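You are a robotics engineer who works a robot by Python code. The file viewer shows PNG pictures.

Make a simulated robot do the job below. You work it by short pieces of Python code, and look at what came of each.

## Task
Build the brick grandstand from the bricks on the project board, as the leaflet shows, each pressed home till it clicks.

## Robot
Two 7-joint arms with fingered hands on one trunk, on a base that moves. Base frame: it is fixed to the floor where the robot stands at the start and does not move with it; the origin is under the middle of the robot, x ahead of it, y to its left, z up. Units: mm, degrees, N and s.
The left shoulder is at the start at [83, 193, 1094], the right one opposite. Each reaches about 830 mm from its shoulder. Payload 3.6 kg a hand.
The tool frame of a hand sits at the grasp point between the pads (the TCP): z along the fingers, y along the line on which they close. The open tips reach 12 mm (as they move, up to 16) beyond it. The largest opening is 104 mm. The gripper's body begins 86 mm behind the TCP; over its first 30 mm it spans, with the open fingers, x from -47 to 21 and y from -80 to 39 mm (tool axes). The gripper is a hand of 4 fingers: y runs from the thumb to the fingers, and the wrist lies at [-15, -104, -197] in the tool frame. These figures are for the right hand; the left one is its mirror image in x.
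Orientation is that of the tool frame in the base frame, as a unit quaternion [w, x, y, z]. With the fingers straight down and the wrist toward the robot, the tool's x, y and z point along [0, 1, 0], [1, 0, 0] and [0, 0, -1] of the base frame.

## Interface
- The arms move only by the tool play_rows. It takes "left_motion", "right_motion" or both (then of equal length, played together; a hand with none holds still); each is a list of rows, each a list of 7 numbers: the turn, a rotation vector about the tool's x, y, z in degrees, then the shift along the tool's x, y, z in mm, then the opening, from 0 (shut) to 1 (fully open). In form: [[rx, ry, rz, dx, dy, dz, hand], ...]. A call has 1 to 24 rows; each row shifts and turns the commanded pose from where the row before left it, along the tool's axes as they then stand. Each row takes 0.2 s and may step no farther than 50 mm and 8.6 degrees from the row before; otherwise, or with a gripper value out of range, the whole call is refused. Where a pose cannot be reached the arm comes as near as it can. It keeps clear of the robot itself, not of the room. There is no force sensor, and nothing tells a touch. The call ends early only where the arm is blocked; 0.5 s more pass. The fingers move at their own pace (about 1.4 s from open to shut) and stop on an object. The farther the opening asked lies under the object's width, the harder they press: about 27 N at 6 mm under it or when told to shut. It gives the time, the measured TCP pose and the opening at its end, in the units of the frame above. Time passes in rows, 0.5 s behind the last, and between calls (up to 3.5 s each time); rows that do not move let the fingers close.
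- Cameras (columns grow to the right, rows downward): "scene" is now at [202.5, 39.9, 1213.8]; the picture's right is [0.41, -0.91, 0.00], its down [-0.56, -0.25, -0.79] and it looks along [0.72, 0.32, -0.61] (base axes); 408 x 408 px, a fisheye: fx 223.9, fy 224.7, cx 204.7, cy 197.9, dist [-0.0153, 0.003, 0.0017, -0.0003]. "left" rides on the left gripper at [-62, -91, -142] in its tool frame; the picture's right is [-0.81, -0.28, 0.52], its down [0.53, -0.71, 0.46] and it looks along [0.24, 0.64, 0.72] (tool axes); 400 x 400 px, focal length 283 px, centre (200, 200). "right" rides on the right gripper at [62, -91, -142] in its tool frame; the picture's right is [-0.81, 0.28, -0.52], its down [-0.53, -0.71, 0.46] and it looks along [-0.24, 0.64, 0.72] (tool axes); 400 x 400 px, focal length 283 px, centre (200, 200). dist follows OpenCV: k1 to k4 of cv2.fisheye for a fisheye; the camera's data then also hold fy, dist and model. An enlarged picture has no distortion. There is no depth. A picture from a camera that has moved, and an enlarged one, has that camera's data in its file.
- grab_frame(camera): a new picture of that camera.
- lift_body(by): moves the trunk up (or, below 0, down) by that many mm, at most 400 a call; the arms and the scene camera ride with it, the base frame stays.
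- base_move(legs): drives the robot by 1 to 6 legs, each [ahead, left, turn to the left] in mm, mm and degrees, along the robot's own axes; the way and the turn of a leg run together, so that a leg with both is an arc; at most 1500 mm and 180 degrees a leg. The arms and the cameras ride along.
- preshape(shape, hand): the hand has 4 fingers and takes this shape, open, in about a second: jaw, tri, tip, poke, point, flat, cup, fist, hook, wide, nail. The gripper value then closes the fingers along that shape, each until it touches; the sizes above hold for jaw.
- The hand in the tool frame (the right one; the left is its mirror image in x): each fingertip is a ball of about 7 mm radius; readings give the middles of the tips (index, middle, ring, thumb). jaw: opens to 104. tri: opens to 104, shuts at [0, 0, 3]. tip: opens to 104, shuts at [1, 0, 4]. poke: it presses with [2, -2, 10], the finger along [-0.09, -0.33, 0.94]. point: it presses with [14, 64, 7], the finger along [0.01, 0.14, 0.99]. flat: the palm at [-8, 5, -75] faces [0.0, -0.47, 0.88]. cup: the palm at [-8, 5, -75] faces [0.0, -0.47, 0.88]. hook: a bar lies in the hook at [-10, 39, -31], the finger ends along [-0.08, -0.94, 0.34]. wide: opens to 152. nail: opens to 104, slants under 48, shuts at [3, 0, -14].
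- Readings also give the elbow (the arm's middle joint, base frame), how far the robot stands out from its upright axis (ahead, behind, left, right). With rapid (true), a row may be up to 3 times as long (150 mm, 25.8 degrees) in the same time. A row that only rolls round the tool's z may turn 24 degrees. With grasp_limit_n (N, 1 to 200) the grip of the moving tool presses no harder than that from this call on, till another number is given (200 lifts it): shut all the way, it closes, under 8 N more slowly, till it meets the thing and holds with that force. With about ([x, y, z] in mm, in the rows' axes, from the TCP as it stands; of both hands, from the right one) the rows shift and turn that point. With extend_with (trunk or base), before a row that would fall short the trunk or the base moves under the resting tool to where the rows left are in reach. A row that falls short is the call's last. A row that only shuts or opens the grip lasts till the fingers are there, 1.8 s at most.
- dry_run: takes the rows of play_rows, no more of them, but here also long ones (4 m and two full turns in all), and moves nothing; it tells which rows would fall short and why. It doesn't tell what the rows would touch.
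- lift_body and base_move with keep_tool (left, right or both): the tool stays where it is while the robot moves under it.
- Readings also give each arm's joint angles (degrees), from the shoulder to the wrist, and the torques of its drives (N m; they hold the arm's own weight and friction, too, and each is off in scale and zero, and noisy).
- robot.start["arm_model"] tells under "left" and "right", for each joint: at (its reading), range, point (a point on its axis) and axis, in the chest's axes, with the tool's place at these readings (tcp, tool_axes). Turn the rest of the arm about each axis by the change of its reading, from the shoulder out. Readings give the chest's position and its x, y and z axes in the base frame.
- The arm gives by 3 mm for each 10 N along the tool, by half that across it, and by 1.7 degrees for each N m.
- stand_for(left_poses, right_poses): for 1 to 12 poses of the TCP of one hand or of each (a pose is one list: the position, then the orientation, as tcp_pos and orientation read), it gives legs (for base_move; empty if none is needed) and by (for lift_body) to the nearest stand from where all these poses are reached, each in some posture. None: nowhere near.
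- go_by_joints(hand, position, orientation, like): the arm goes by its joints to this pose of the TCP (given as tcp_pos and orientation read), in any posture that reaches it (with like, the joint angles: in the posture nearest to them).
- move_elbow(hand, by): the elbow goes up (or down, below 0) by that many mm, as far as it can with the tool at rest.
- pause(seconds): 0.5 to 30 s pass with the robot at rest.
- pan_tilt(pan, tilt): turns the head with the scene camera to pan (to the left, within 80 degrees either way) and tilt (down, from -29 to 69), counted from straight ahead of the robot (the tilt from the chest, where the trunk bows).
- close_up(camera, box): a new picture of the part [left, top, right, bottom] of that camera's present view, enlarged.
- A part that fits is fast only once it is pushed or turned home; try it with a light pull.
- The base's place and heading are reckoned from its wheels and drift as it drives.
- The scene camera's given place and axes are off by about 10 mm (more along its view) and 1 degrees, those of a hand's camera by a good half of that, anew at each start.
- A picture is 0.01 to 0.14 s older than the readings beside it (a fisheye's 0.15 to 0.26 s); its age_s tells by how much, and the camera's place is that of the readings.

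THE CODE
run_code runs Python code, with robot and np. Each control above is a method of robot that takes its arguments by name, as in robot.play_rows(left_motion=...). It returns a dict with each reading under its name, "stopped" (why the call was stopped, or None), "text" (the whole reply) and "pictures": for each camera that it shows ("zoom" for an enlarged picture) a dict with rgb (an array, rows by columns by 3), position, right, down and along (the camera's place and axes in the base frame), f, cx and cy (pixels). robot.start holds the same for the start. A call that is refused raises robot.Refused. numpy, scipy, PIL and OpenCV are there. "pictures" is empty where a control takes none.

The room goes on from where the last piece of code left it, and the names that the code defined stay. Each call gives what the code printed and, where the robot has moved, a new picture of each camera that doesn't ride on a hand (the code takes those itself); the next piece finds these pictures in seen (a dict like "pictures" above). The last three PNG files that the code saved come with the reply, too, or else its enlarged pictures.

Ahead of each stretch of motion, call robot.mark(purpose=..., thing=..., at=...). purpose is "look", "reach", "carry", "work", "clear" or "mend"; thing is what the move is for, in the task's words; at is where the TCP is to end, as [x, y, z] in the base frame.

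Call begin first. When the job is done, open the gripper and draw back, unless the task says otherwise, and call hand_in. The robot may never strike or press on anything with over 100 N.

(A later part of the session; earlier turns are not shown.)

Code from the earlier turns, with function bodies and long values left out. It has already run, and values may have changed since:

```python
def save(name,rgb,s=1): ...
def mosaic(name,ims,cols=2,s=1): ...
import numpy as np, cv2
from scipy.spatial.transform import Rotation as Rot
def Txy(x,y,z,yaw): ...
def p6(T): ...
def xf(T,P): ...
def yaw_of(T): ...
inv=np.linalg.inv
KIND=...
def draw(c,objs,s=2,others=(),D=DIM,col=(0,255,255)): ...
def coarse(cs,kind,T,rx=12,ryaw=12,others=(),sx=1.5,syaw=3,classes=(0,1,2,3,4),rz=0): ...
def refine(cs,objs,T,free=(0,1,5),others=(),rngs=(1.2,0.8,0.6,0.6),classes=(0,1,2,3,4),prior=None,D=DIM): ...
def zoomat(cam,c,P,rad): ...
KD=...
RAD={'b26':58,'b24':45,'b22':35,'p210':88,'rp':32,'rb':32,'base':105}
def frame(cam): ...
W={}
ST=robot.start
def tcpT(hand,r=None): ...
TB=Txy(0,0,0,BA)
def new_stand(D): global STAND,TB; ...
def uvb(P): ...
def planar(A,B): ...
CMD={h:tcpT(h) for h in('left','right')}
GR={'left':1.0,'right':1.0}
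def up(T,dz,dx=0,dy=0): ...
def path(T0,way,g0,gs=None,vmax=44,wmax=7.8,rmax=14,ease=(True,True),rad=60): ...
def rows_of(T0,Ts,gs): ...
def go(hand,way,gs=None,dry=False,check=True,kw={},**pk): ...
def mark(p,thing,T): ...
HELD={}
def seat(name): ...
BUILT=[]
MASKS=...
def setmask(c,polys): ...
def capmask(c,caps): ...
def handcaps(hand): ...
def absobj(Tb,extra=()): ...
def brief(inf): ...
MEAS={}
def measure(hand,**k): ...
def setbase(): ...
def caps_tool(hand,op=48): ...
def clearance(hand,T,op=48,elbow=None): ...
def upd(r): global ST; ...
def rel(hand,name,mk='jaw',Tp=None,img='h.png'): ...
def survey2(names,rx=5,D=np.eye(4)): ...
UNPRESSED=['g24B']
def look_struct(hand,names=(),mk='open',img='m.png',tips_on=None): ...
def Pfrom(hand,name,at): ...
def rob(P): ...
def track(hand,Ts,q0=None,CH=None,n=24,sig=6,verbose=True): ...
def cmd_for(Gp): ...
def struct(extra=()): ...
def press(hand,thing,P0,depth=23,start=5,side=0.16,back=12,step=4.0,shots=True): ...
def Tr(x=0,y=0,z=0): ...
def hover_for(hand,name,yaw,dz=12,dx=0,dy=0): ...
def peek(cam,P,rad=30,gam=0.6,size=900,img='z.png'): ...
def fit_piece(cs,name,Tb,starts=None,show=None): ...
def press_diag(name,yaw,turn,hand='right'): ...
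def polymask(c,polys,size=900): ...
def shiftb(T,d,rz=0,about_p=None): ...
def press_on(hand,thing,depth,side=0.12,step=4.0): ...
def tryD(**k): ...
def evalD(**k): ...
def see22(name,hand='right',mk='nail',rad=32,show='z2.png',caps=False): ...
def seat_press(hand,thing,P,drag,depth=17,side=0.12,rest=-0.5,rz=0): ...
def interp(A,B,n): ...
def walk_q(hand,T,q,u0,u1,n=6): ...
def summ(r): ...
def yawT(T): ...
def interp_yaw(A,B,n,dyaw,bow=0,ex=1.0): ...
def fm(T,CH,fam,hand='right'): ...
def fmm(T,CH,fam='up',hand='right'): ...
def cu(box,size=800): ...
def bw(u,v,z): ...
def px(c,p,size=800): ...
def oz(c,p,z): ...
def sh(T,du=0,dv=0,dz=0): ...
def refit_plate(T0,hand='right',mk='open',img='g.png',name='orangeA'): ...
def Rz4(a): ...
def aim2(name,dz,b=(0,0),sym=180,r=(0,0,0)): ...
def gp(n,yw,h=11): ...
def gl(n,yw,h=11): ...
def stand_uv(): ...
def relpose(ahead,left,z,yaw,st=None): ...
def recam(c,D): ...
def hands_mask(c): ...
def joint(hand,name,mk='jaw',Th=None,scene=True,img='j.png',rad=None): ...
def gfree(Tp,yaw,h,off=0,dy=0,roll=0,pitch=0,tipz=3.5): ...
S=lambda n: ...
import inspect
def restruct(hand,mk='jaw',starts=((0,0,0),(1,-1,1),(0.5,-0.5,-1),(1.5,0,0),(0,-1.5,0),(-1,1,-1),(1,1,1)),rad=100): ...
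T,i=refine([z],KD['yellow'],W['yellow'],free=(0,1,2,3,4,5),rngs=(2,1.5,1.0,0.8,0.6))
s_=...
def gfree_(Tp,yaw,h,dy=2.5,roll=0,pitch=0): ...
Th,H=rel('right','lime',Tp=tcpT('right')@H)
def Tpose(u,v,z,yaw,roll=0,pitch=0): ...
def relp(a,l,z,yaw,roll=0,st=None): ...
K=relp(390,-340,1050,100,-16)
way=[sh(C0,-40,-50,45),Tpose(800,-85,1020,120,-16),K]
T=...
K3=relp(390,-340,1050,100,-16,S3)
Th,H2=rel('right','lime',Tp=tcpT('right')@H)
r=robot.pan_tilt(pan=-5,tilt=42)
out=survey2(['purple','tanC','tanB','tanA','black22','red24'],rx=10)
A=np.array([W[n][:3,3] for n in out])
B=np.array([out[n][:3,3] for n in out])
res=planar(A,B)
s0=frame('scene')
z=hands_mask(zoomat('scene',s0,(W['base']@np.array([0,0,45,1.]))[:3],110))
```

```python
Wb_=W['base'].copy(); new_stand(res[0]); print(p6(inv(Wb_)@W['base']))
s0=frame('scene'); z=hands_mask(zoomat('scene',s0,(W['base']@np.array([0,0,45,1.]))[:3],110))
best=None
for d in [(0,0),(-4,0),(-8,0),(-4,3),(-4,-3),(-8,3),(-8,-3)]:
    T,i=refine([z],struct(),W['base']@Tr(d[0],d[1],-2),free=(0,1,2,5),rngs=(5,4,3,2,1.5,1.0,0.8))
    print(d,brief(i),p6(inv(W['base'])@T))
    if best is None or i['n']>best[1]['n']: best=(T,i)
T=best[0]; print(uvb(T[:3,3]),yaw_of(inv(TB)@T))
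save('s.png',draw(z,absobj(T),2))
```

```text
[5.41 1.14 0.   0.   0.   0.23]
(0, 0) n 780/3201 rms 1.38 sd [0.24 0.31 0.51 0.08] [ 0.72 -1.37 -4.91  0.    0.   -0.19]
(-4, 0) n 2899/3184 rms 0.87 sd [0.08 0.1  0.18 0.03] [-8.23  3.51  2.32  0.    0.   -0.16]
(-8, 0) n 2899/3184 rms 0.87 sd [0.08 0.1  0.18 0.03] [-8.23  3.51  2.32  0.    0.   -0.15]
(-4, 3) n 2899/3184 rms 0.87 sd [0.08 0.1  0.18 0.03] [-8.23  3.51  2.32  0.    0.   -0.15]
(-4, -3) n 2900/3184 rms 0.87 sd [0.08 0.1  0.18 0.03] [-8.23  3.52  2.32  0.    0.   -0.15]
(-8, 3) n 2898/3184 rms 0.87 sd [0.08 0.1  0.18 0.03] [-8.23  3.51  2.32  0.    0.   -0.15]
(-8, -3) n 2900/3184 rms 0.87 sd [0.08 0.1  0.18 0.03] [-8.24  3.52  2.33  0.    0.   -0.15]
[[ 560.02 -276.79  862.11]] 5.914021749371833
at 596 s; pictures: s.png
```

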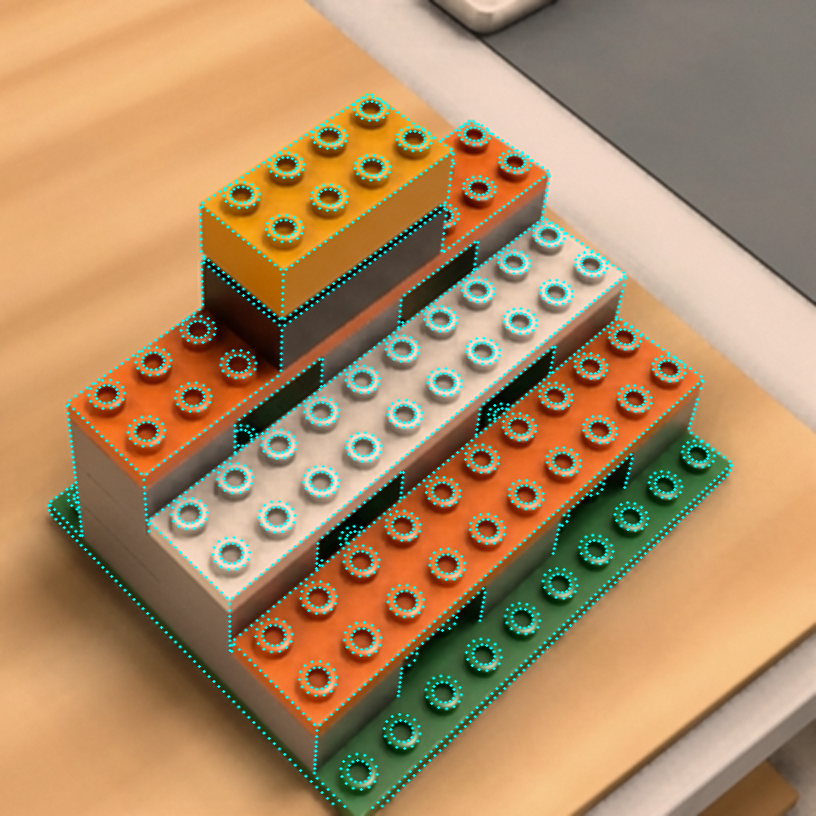

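```python
T0_=T.copy(); d=np.array(z['along']); T0_[:3,3]+=d*((858.7-T[2,3]+ (TB[2,3] if 0 else 0))/d[2]) 
T,i=refine([z],struct(),T0_,free=(0,1,5),rngs=(2,1.5,1.0,0.8)); print(brief(i),uvb(T[:3,3]))
W['base']=Txy(*T[:3,3],yaw_of(T)); W['yellow']=W['base']@seat('yellow')@Tr(0,0,3.3)
P=press_diag('yellow',-84,-45,'left')
mark('reach','yellow 2x4 brick',up(P,15))
go('left',[up(P,45),up(P,15)],[0.08,0.08])
print(ST['left_fingertips'])
Tb=look_struct('left',[],mk='nail',tips_on='yellow')
```

```text
n 2600/3191 rms 1.28 sd [0.03 0.04 0.04] [[ 561.59 -278.46  858.7 ]]
10 rows: every row is in reach
left t 597.9 uv [ 593.44 -279.26  978.8 ] meas-cmd(tool) [0.07 0.63 0.23 0.02 0.02 0.04] w 8.7 q [102.4, 18.0, -67.9, 80.8, 97.7, -74.3, -40.8] elb [ 640.   78. 1111.] chest z 1187.8
[[-4.4, 11.0, -14.2], [9.0, -3.2, -46.8], [24.8, -6.8, -54.7], [-2.1, -12.5, -15.7]]
struct n 1965/2340 rms 0.96 sd [0.06 0.07 0.12 0.05 0.04 0.03] vs map [ 0.17 -1.44 -1.49  0.1  -0.15 -0.12] uv [ 561.91 -279.88  857.21] 5.72
tips [[-7.3, 12.4, 48.4], [7.8, -5.8, 49.0]]
at 598 s; pictures: scene, m.png
```

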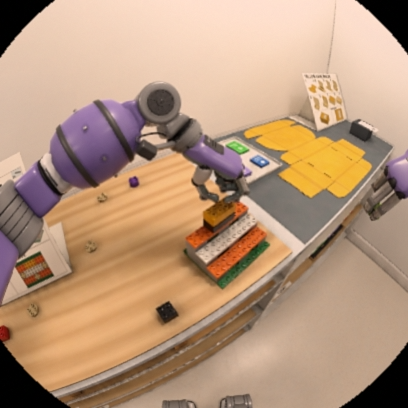

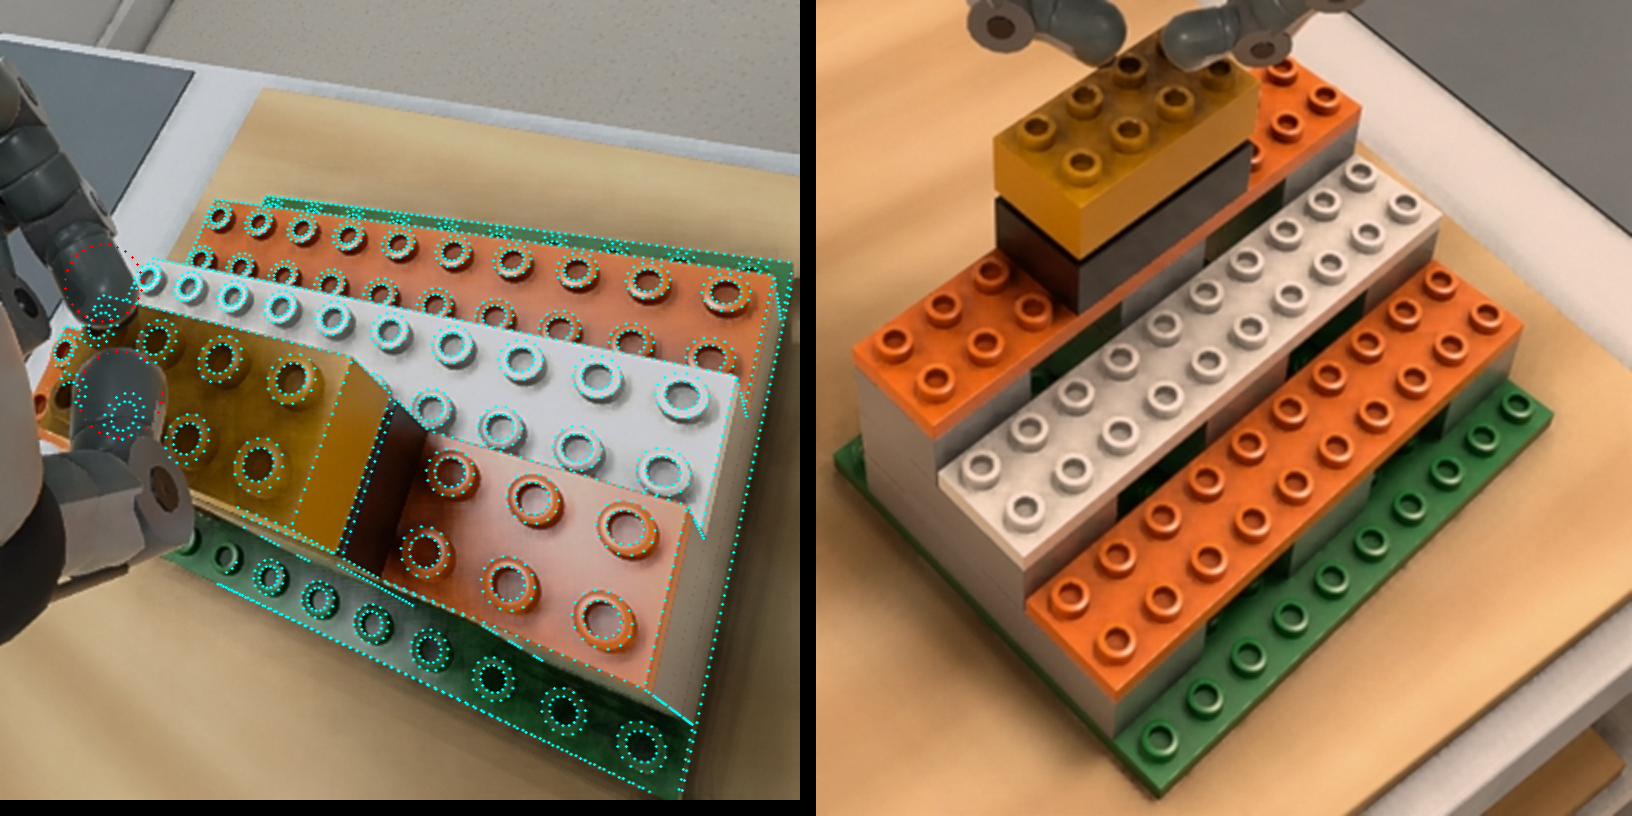

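```python
setbase(); MEAS.pop('Ds',None)
Ty=joint('left','yellow',mk='nail',Th=MEAS['Tb']@seat('yellow')@Tr(0,0,3.3))
```

```text
scene struct n 4967/5253 rms 0.74 sd [0.07 0.11 0.15 0.04 0.06 0.03] [-1.4  2.5  4.1 -0.1  0.2  0.1]
JOINT yellow [0.01 0.06 3.27] [-0.17  0.21 -0.03] n 559/641 rms 0.90 sd [0.12 0.12 0.1  0.31 0.23 0.14]
at 598 s; pictures: j.png
```

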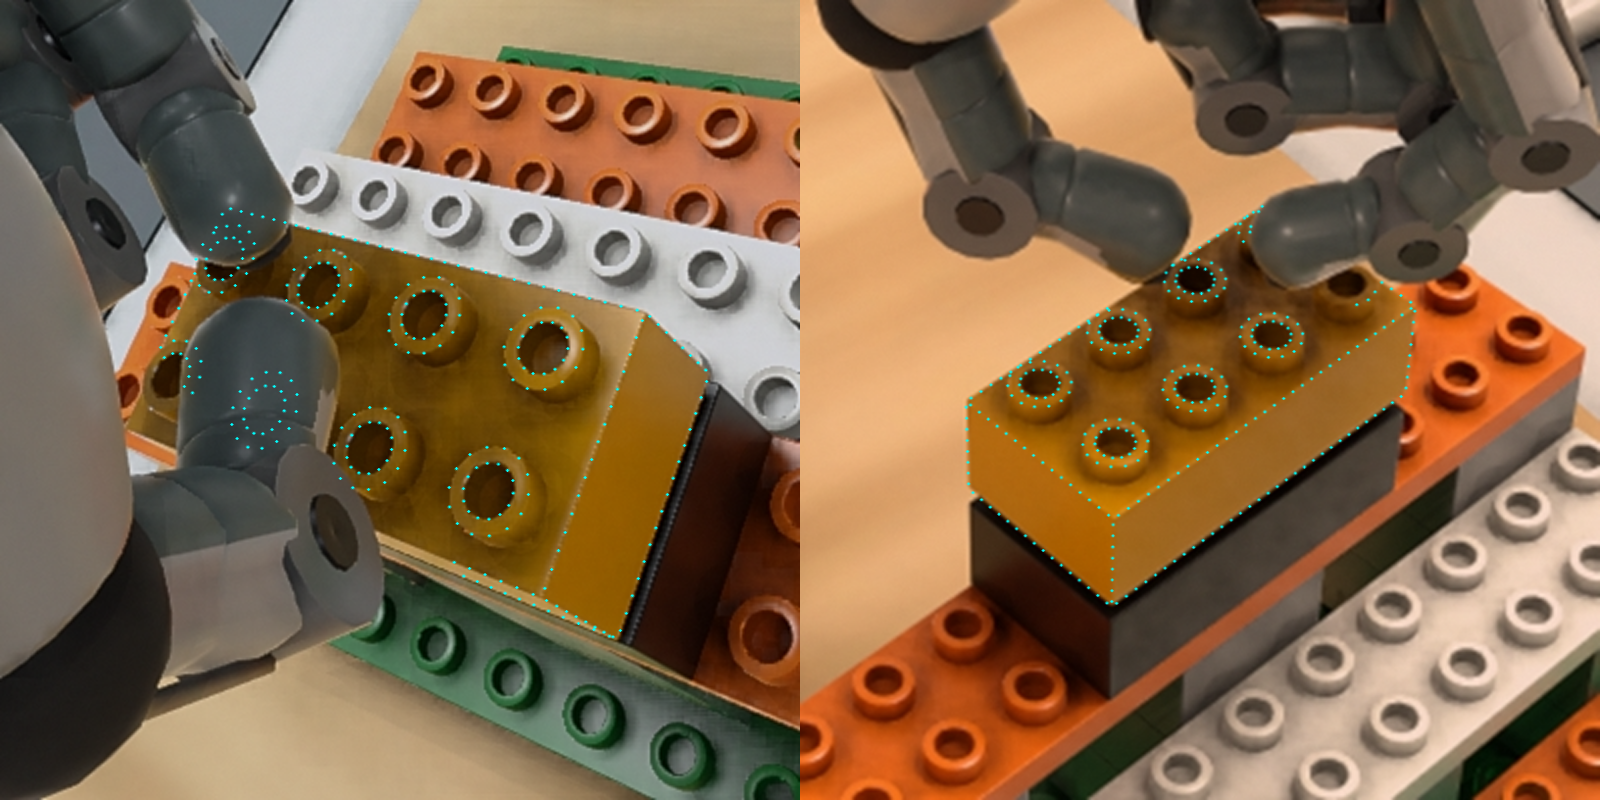

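```python
P=Pfrom('left','yellow',(0,0))
press('left','yellow 2x4 brick',P,depth=19,start=6,side=0.13)
UNPRESSED.remove('yellow')
Tb=look_struct('left',[],mk='nail',tips_on='yellow',img='m.png'); setbase()
Ty=joint('left','yellow',mk='nail',Th=MEAS['Tb']@seat('yellow')@Tr(0,0,0.6))
```

```text
left t 599.6 uv [ 597.49 -279.11  961.9 ] meas-cmd(tool) [  0.57   3.34 -19.26  -0.84   0.41  -0.18] w 13.8 q [100.8, 18.4, -67.4, 80.5, 96.9, -73.1, -42.6] elb [ 640.   77. 1094.] chest z 1181.3
force(tool) [ -3.9   3.7 -27.8] tips [[-4.1, 11.2, -17.2], [-2.4, -11.7, -19.1]]
struct n 1925/2253 rms 0.93 sd [0.06 0.07 0.11 0.05 0.04 0.04] vs map [-0.93 -0.98  1.44 -0.03  0.02  0.08] uv [ 561.08 -280.95  858.64] 5.8
tips [[-7.7, 9.7, 42.3], [9.1, -10.1, 43.1]]
scene struct n 4916/5185 rms 0.73 sd [0.08 0.11 0.15 0.04 0.06 0.03] [-0.5  3.7  3.   0.1 -0.1  0.1]
JOINT yellow [0.01 0.04 0.  ] [-0.04  0.06  0.02] n 500/588 rms 0.83 sd [0.12 0.13 0.1  0.32 0.21 0.15]
at 601 s; pictures: scene, p.png, m.png, j.png
```

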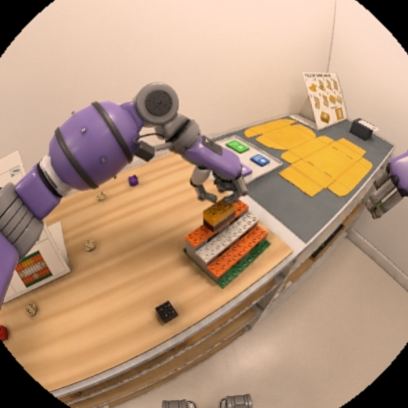

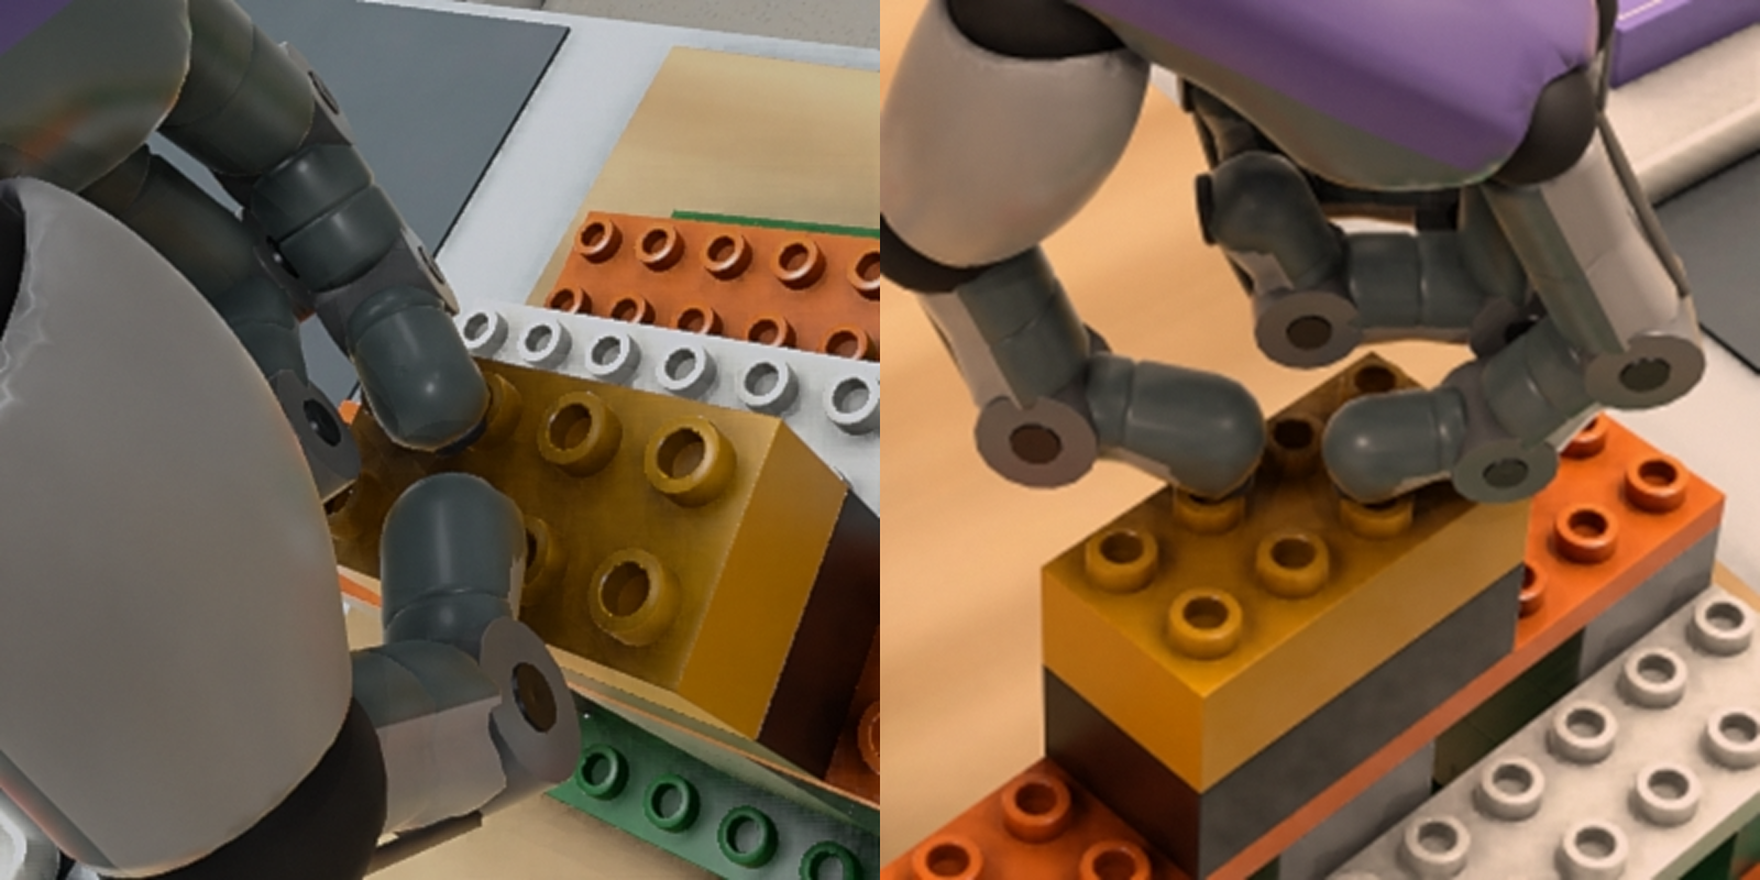

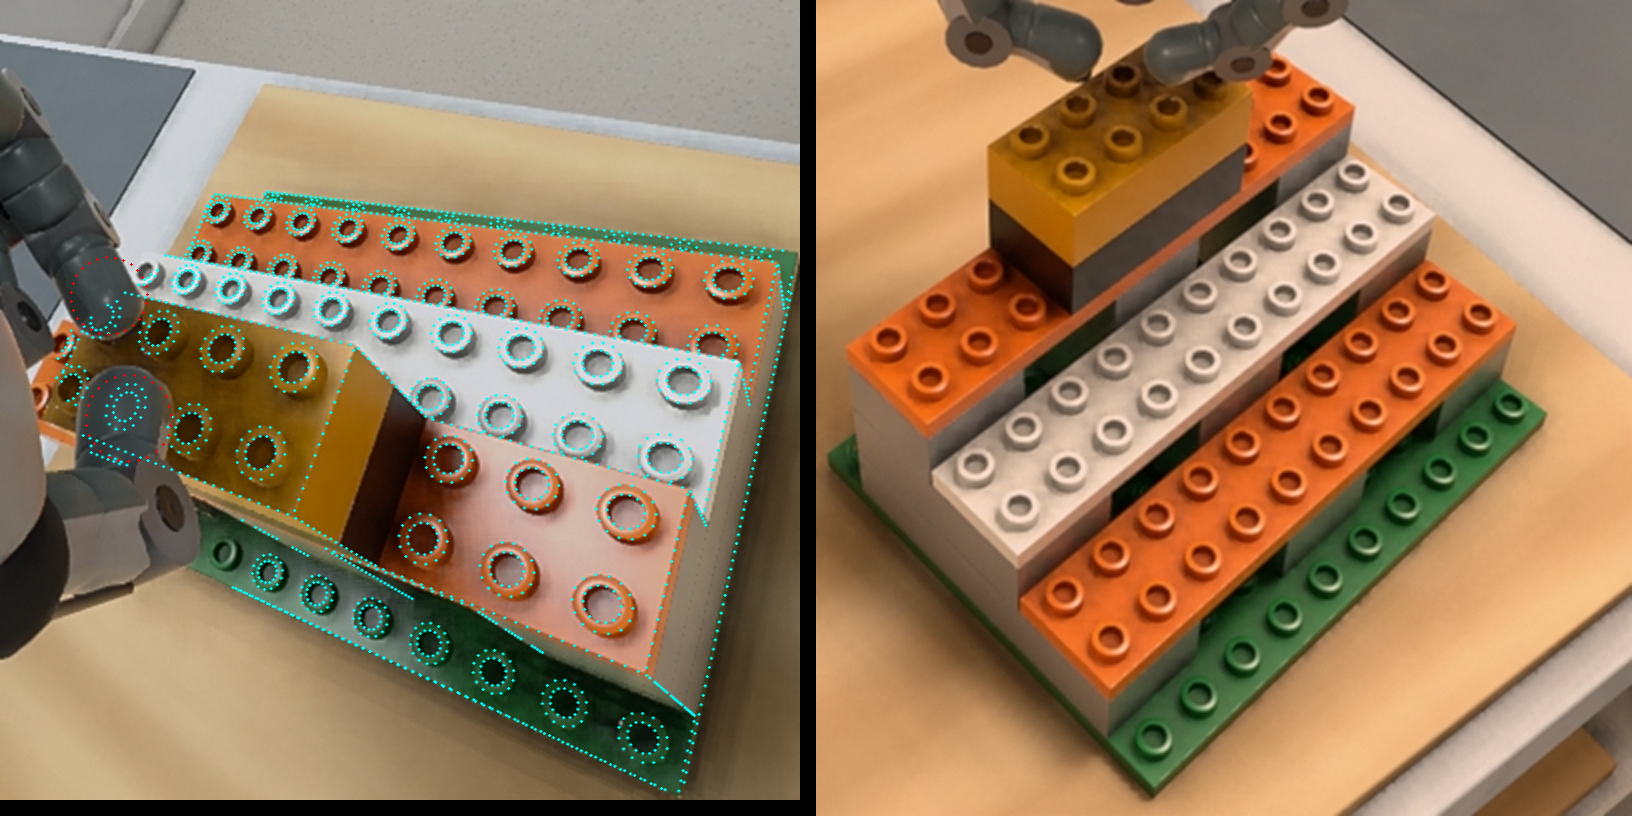

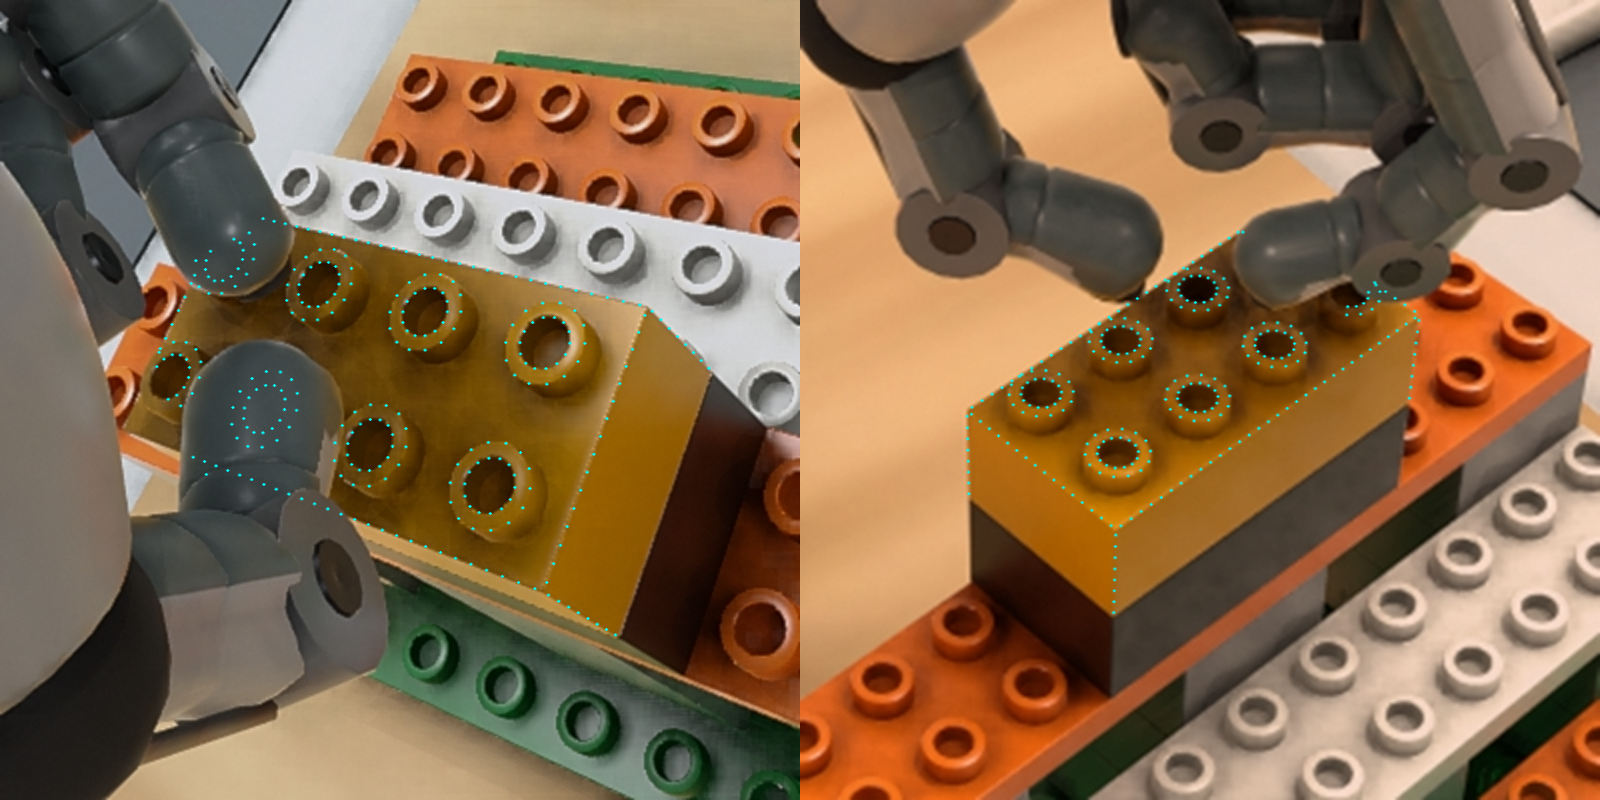

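```python
import os,glob
W['yellow']=W['base']@seat('yellow')
print(os.getcwd()); fs=[f for f in glob.glob('*.png') if not f[0].isdigit()]
print(sorted(fs,key=os.path.getmtime))
print({n:(inv(np.eye(4))@seat(n))[:3,3].round(1).tolist() for n in ['lime','purple','redR','tanA','tanB','tanC','yellow']})
```

```text
/workdir/runs/start0
['hands.png', 'leaf2.png', 'leaf.png', 'board.png', 'board2.png', 'h2.png', 'z2.png', 'b.png', 'z.png', 'a.png', 'l.png', 'g.png', 'h.png', 's.png', 'p.png', 'm.png', 'j.png']
{'lime': [0.0, 64.0, 49.8], 'purple': [0.0, -64.0, 49.8], 'redR': [-32.0, 0.0, 30.6], 'tanA': [-32.0, 0.0, 49.8], 'tanB': [0.0, 64.0, 69.0], 'tanC': [0.0, -64.0, 69.0], 'yellow': [32.0, 0.0, 88.2]}
at 601 s; pictures: none, as the robot has not moved
```

View /workdir/runs/start0/leaf2.png

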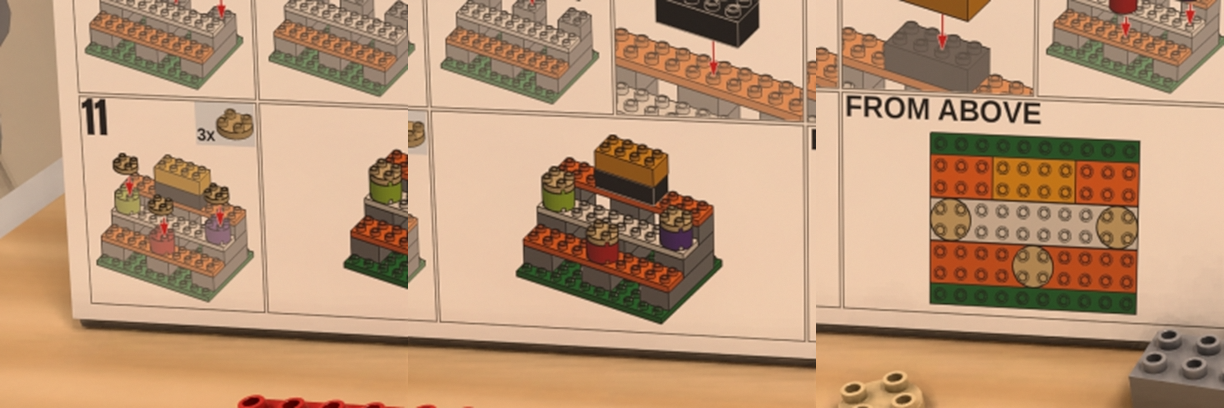

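View /workdir/runs/start0/leaf.png

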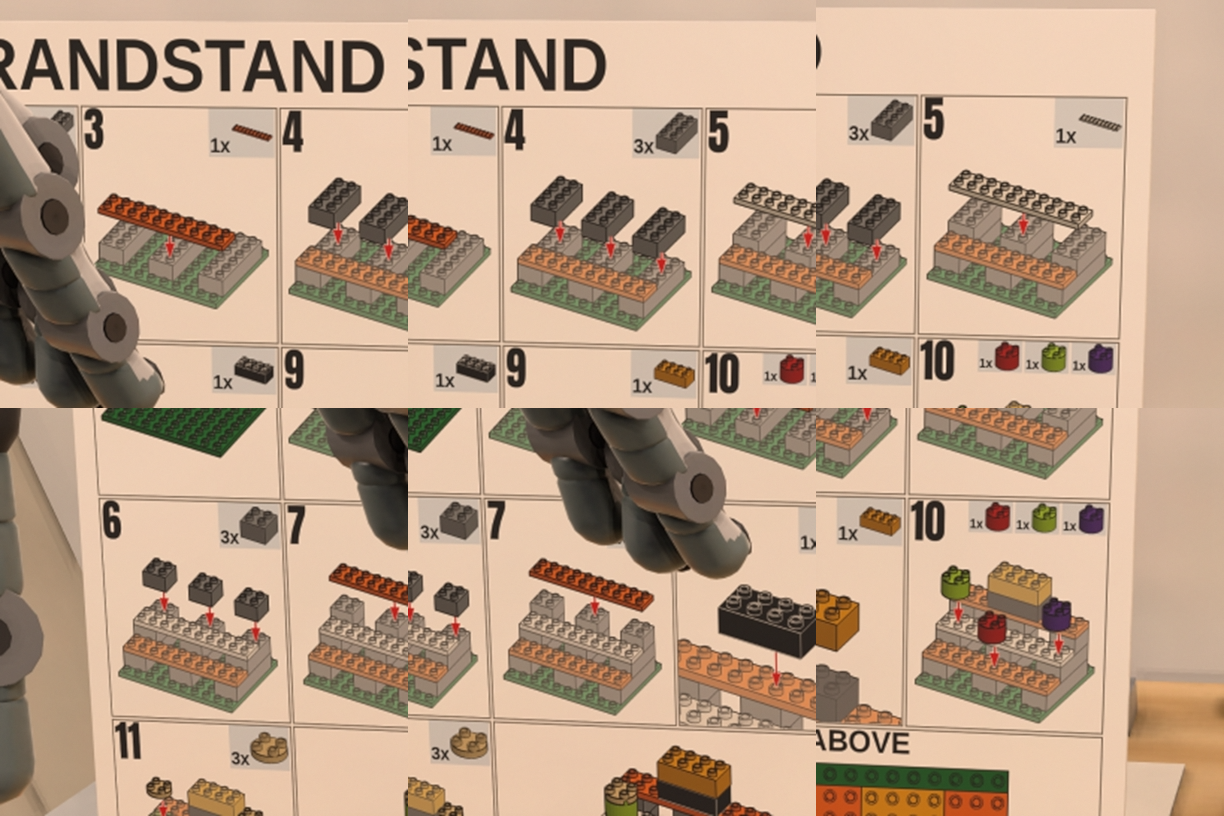

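```python
def play2(TL,gL,TR,gR,**kw):
    n=max(len(TL),len(TR)); TL=list(TL)+[TL[-1]]*(n-len(TL)); TR=list(TR)+[TR[-1]]*(n-len(TR))
    gL=list(gL)+[gL[-1]]*(n-len(gL)); gR=list(gR)+[gR[-1]]*(n-len(gR)); assert n<=24
    r=robot.play_rows(left_motion=rows_of(CMD['left'],TL,gL),right_motion=rows_of(CMD['right'],TR,gR),**kw); upd(r)
    CMD['left']=TL[-1].copy(); CMD['right']=TR[-1].copy(); GR['left']=gL[-1]; GR['right']=gR[-1]
    for h in('left','right'): print(h,uvb(tcpT(h)[:3,3])[0].round(1),'meas-cmd',p6(inv(CMD[h])@tcpT(h)),ST[h+'_joint angles'])
    print(r['stopped']); 
    if r['stopped']:
        for h in('left','right'): CMD[h]=tcpT(h)
    return r
CL=CMD['left']; Lw=sh(CL,55,215,45)
TL,gL=path(CL,[up(CL,35),Lw],GR['left'],[0.08,0.08])
Hl=hover_for('right','lime',96,dz=25,dx=-6)
CR=CMD['right']
TR,gR=path(CR,[sh(Hl,-70,-30,75),up(Hl,22),Hl],0,None,vmax=34)
TR=[CR]*3+list(TR); gR=[0]*3+list(gR)
print(len(TL),len(TR),summ(track('left',TL,verbose=False)),summ(track('right',TR,verbose=False)))
def handdist(TLh,TRh):
    A=[(xf(TLh,a),xf(TLh,b),r) for n,a,b,r in caps_tool('left',20)]; B=[(xf(TRh,a),xf(TRh,b),r) for n,a,b,r in caps_tool('right',30)]
    t=np.linspace(0,1,6)[:,None]
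    return min(np.linalg.norm((a+(b-a)*t)[:,None]-(c+(d-c)*t)[None],axis=2).min()-r-s for a,b,r in A for c,d,s in B)
n=len(TR); print([round(handdist(TL[min(i,len(TL)-1)],TR[i])) for i in range(n)], clearance('left',Lw))
print([uvb(T[:3,3])[0].round().tolist() for T in TR[3:]])
```

```text
9 17 m 30 step 7 err 0.0 m 25 step 5 err 0.0
[216, 228, 257, 279, 289, 291, 284, 268, 245, 217, 188, 159, 132, 111, 103, 103, 104] {'panel': (123, 'wrist'), 'strut': (205, 'thumb'), 'wall': (252, 'wrist')}
[[355.0, -447.0, 1051.0], [367.0, -429.0, 1048.0], [383.0, -402.0, 1045.0], [399.0, -376.0, 1041.0], [415.0, -349.0, 1038.0], [431.0, -323.0, 1034.0], [447.0, -296.0, 1031.0], [464.0, -271.0, 1025.0], [484.0, -250.0, 1015.0], [507.0, -234.0, 1001.0], [530.0, -224.0, 982.0], [543.0, -218.0, 966.0], [546.0, -217.0, 955.0], [546.0, -217.0, 949.0]]
at 601 s; pictures: none, as the robot has not moved
```

```python
mark('carry','lime round brick',Hl)
play2(TL,gL,TR,gR)
MEAS.pop('Ds',None)
measure('right',scene=False)
setbase()
Tl=joint('right','lime')
```

```text
left [ 650.9  -63.5 1019.7] meas-cmd [-1.02  0.78 -1.05  0.04  0.13 -0.08] [98.2, 53.5, -55.9, 104.1, 112.7, -84.7, -48.6]
right [ 546.  -216.9  947.4] meas-cmd [ 0.75  0.32  1.5  -0.12  0.01  0.2 ] [85.2, 36.5, -52.7, 107.1, 98.2, -84.5, -69.7]
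None
held n 178/198 rms 0.75 sd [0.77 0.95 0.95 0.61 0.59 0.76] moved in hand [ 1.08  0.14 -0.54  0.02  0.24  0.05]
struct n 1521/1630 rms 0.81 sd [0.09 0.09 0.12 0.09 0.11 0.07] vs map [-0.82  0.55  1.89  0.04 -0.03  0.05]
ERR hand cam [-3.71 -0.08 20.83  0.24  0.15 -0.22]
scene struct n 3321/3566 rms 0.79 sd [0.09 0.14 0.2  0.06 0.08 0.03] [ 0.3  3.4  1.3  0.1 -0.   0.1]
JOINT lime [-4.52 -1.18 21.92] [-0.14 -0.11 -0.51] n 120/126 rms 0.95 sd [0.29 0.36 0.34 0.62 0.64 0.92]
at 605 s; pictures: scene, m.png, j.png
```

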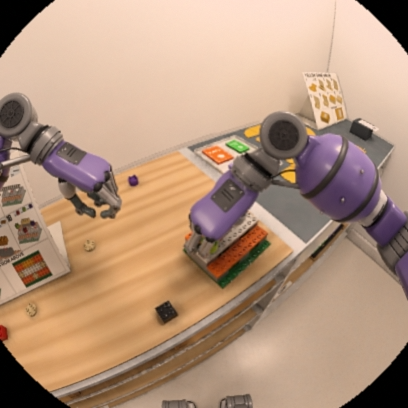

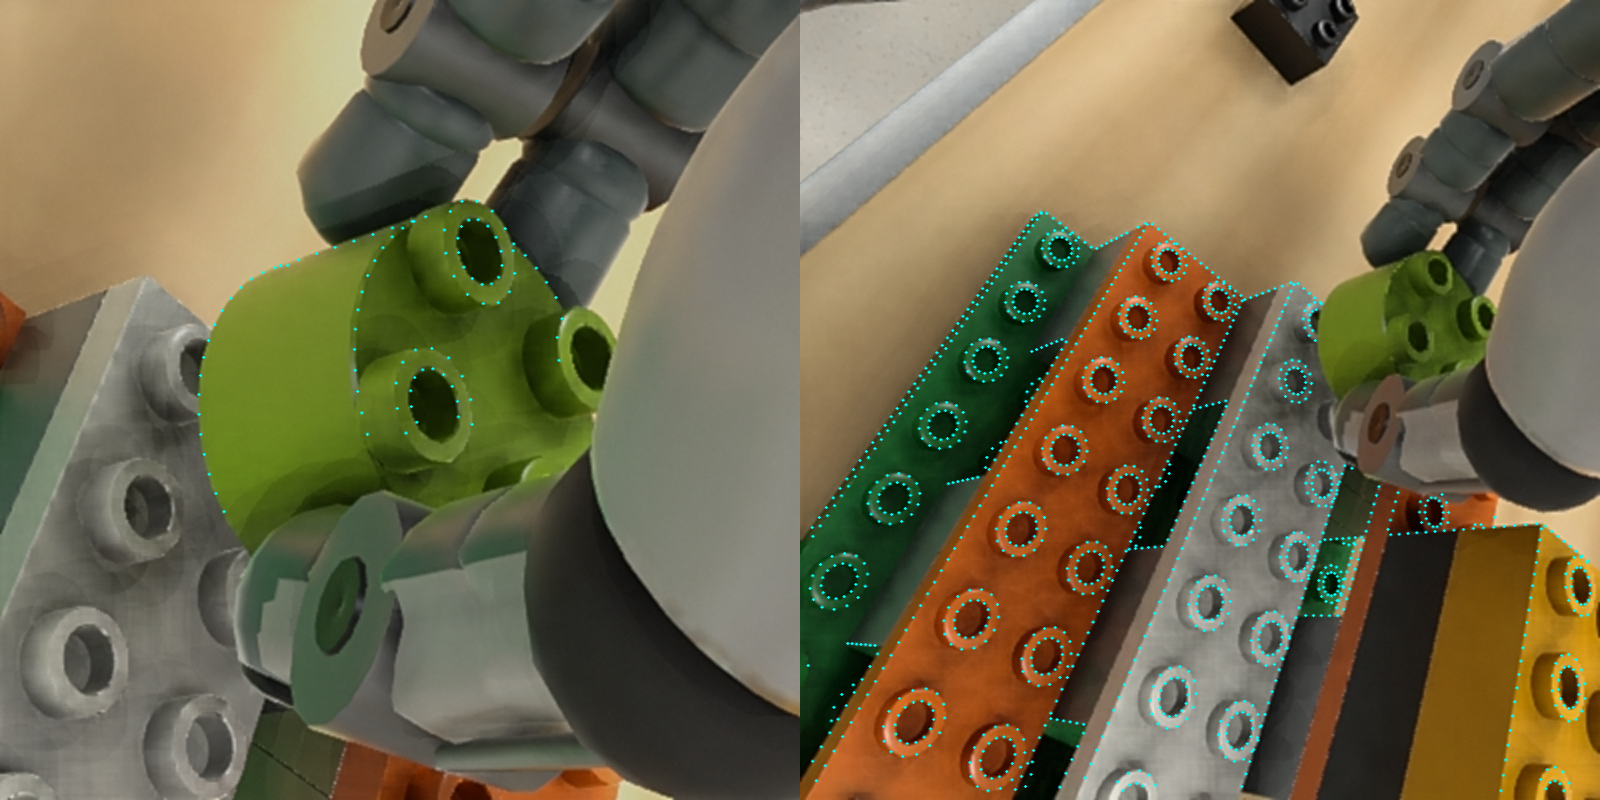

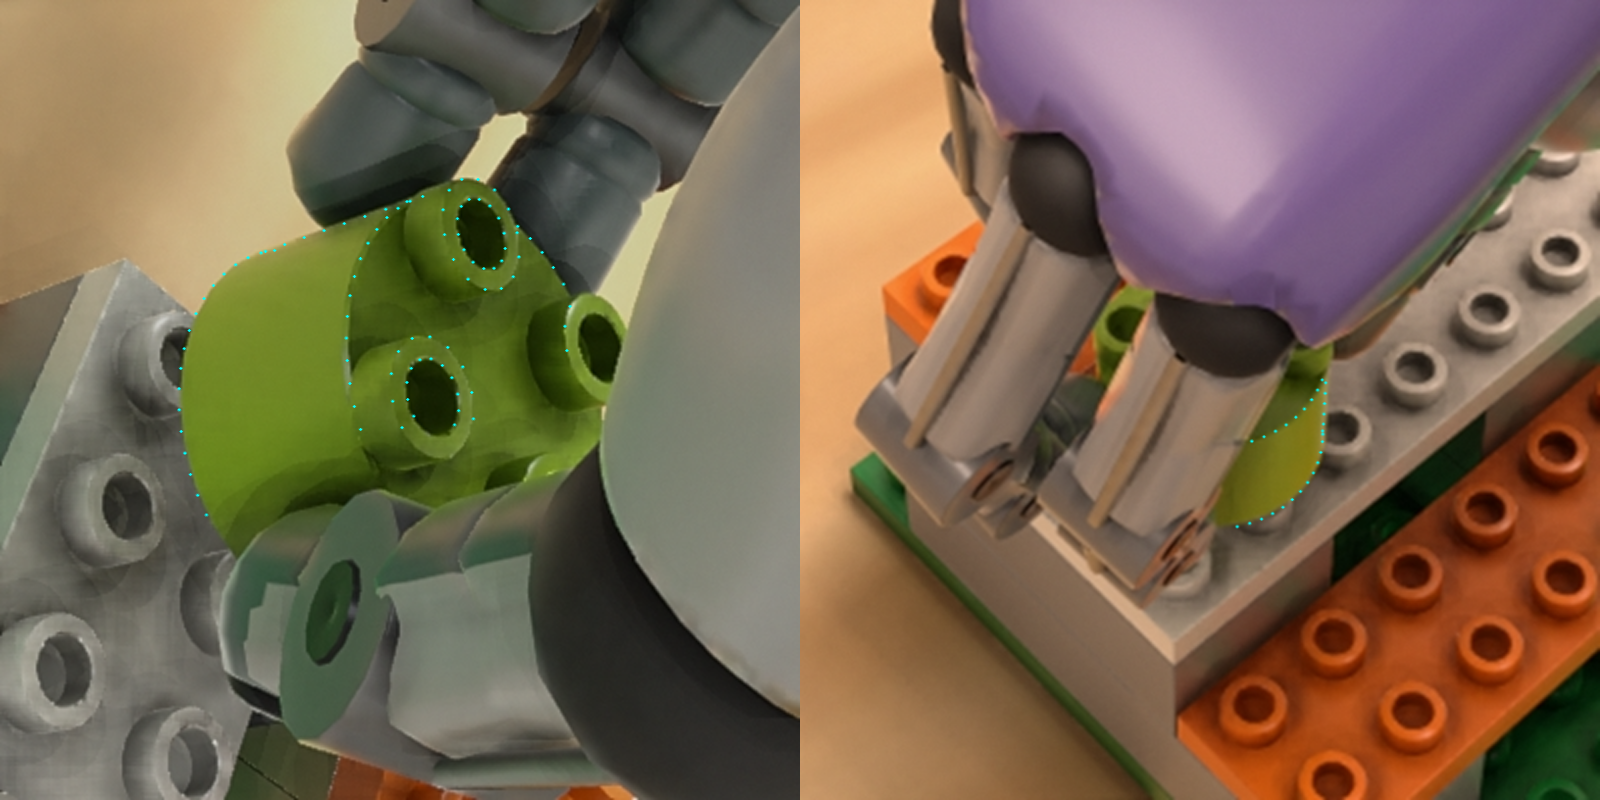

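```python
cl=frame('left'); zl=zoomat('left',cl,(MEAS['Tb']@np.array([0,40,55,1.]))[:3],85)
mosaic('a.png',[cv2.resize(cl['rgb'],(800,800),interpolation=cv2.INTER_CUBIC),cv2.resize(draw(zl,absobj(MEAS['Tb'])+[(KD['lime'],MEAS['Th'])],2),(800,800))],2,1.0)
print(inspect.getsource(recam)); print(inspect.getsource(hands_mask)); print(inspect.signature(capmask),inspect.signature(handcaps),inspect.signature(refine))
```

```text
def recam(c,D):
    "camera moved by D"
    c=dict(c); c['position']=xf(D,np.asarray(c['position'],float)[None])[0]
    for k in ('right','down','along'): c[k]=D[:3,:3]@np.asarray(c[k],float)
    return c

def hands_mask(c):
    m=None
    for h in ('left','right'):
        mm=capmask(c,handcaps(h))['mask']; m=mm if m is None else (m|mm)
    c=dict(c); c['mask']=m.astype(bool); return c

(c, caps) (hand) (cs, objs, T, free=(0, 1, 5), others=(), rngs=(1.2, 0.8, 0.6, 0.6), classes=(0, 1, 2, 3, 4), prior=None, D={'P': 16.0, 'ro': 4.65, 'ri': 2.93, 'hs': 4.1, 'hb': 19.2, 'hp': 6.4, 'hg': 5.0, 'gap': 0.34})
at 605 s; pictures: a.png
```

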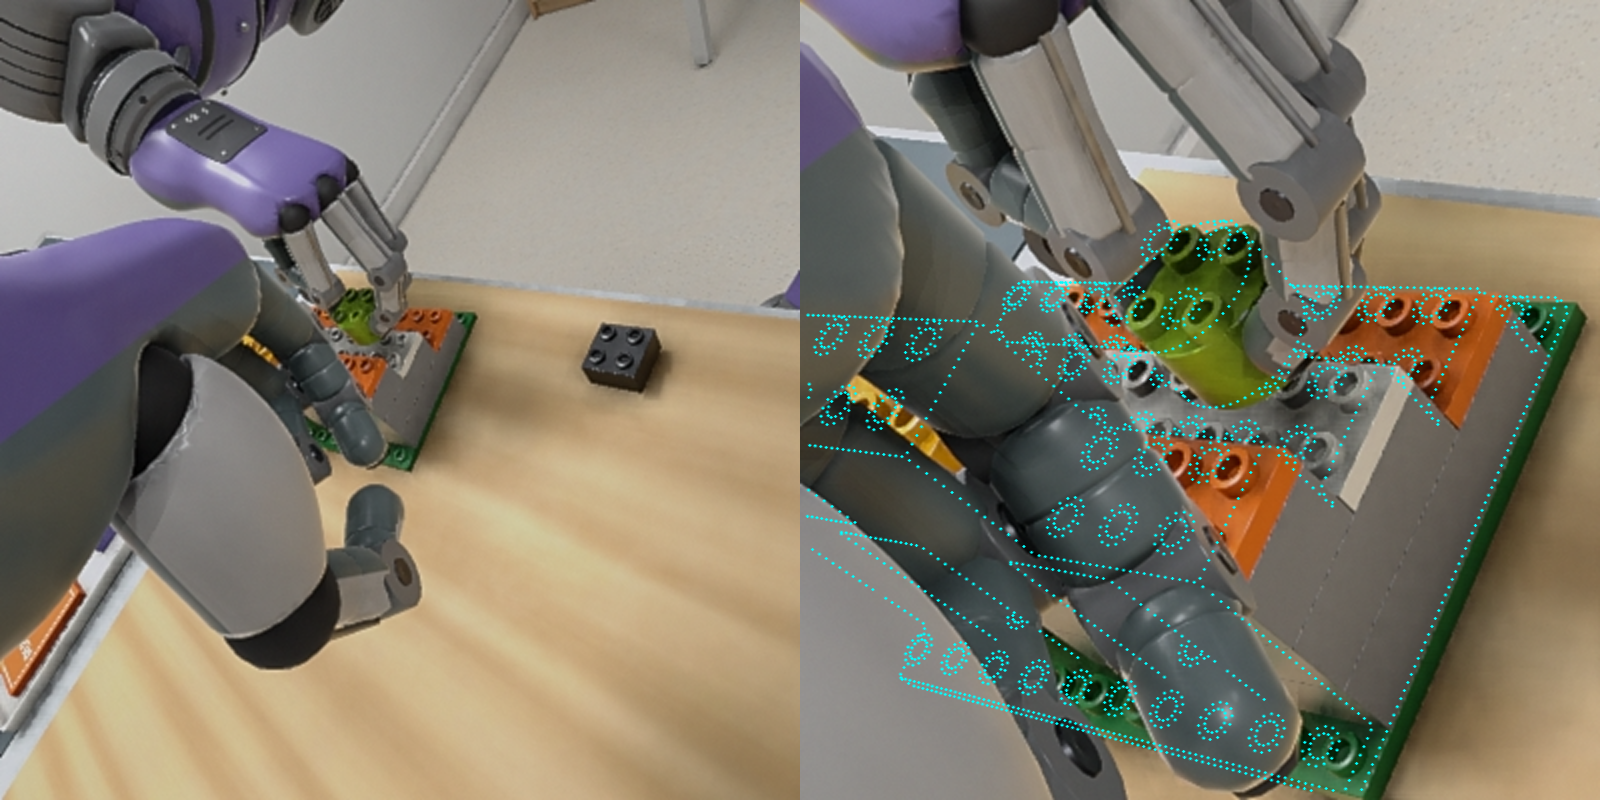

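```python
def joint3(hand,name,mk='jaw',mk2='nail',Th=None,scene=True,other=True,img='j.png',rad=None,orad=70):
    Tb=MEAS['Tb']; Th=MEAS['Th'] if Th is None else Th; o='left' if hand=='right' else 'right'
    E=inv(Tb)@Th; rad=rad or min(RAD[KD[name]],45); sv=list(BUILT)
    if name in BUILT: BUILT.remove(name)
    try:
        ob=struct(); oth=absobj(Tb)
        c0=frame(hand); cs=[setmask(zoomat(hand,c0,(Th@np.array([0,0,10,1.]))[:3],rad),MASKS[mk])]
        if scene:
            s0=frame('scene')
            zs=[hands_mask(zoomat('scene',s0,(Tb@np.array([*P,1.]))[:3],r)) for P,r in (((0,35,45),75),((0,-35,45),75),(tuple(E[:3,3]),55))]
            D0=MEAS.get('Ds',np.eye(4))
            Ts,i=refine(zs,ob,D0@Tb,free=(0,1,2,3,4,5),others=[(KD[name],D0@Th)],rngs=(4,3,2,1.5,1.0,0.8,0.6))
            D=Tb@inv(Ts); MEAS['Ds']=inv(D); print('scene struct',brief(i),np.round(p6(inv(Tb)@Ts),1))
            cs.append(recam(hands_mask(zoomat('scene',s0,(Ts@E@np.array([0,0,10,1.]))[:3],rad)),D))
        if other:
            o0=frame(o); D0=MEAS.get('Do',np.eye(4))
            def om(z):
                z=setmask(z,MASKS[mk2]); m=z['mask'].astype(bool)|capmask(dict(z,mask=None) if 0 else {k:v for k,v in z.items() if k!='mask'},handcaps(hand))['mask'].astype(bool); z=dict(z); z['mask']=m; return z
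            zo=[om(zoomat(o,o0,(D0@Tb@np.array([E[0,3]*0.5,E[1,3]*0.8,40,1.]))[:3],orad))]
            best=None
            for st in ([(0,0,0)] if 'Do' in MEAS else [(0,0,0),(4,0,0),(-4,0,0),(0,4,0),(0,-4,0),(0,0,4),(0,0,-4),(0,4,-3),(0,4,3),(0,-4,3),(0,-4,-3)]):
                T_,i=refine(zo,ob,D0@Tb@Tr(*st),free=(0,1,2),others=[(KD[name],D0@Th)],rngs=(4,3,2,1.5))
                T_,i=refine(zo,ob,T_,free=(0,1,2,3,4,5),others=[(KD[name],T_@E)],rngs=(1.5,1.0,0.8,0.6))
                if best is None or i['n']>best[1]['n']: best=(T_,i)
            To,i=best; D=Tb@inv(To); MEAS['Do']=inv(D); print('other struct',brief(i),np.round(p6(inv(Tb)@To),1))
            cs.append(recam(om(zoomat(o,o0,(To@E@np.array([0,0,10,1.]))[:3],rad*1.3)),D))
        T,i=refine(cs,KD[name],Th,free=(0,1,2,3,4,5),others=oth,rngs=(1.5,1.0,0.8,0.6))
    finally: BUILT[:]=sv
    S=Tb@seat(name); sym=90 if KIND[KD[name]][0]==2 else 180
    S=max([S@Rz4(a) for a in range(0,360,sym)],key=lambda P:np.trace(P[:3,:3].T@T[:3,:3]))
    d=Tb[:3,:3].T@(T[:3,3]-S[:3,3]); rv=np.degrees(Tb[:3,:3].T@Rot.from_matrix(T[:3,:3]@S[:3,:3].T).as_rotvec())
    print('JOINT3',name,np.round(d,2),np.round(rv,2),brief(i))
    if img: mosaic(img,[cv2.resize(draw(c,[(KD[name],T)]+oth,2,others=oth+[(KD[name],T)]) if 0 else draw(c,[(KD[name],T)]+[x for x in oth],2),(660,660)) for c in cs],len(cs),1.0)
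    MEAS['Th']=T; return T
MEAS.pop('Do',None)
T=joint3('right','lime')
```

```text
scene struct n 3332/3597 rms 0.79 sd [0.09 0.14 0.2  0.06 0.08 0.03] [ 0.3  3.4  1.2  0.1 -0.   0.1]
other struct n 383/451 rms 0.84 sd [0.58 0.61 0.77 0.22 0.13 0.18] [ 0.3  4.5 -1.9  0.4 -0.2  0.1]
JOINT3 lime [-4.6  -1.23 21.97] [-0.2  -0.18 -0.51] n 187/199 rms 0.89 sd [0.22 0.21 0.09 0.54 0.52 0.58]
at 605 s; pictures: j.png
```

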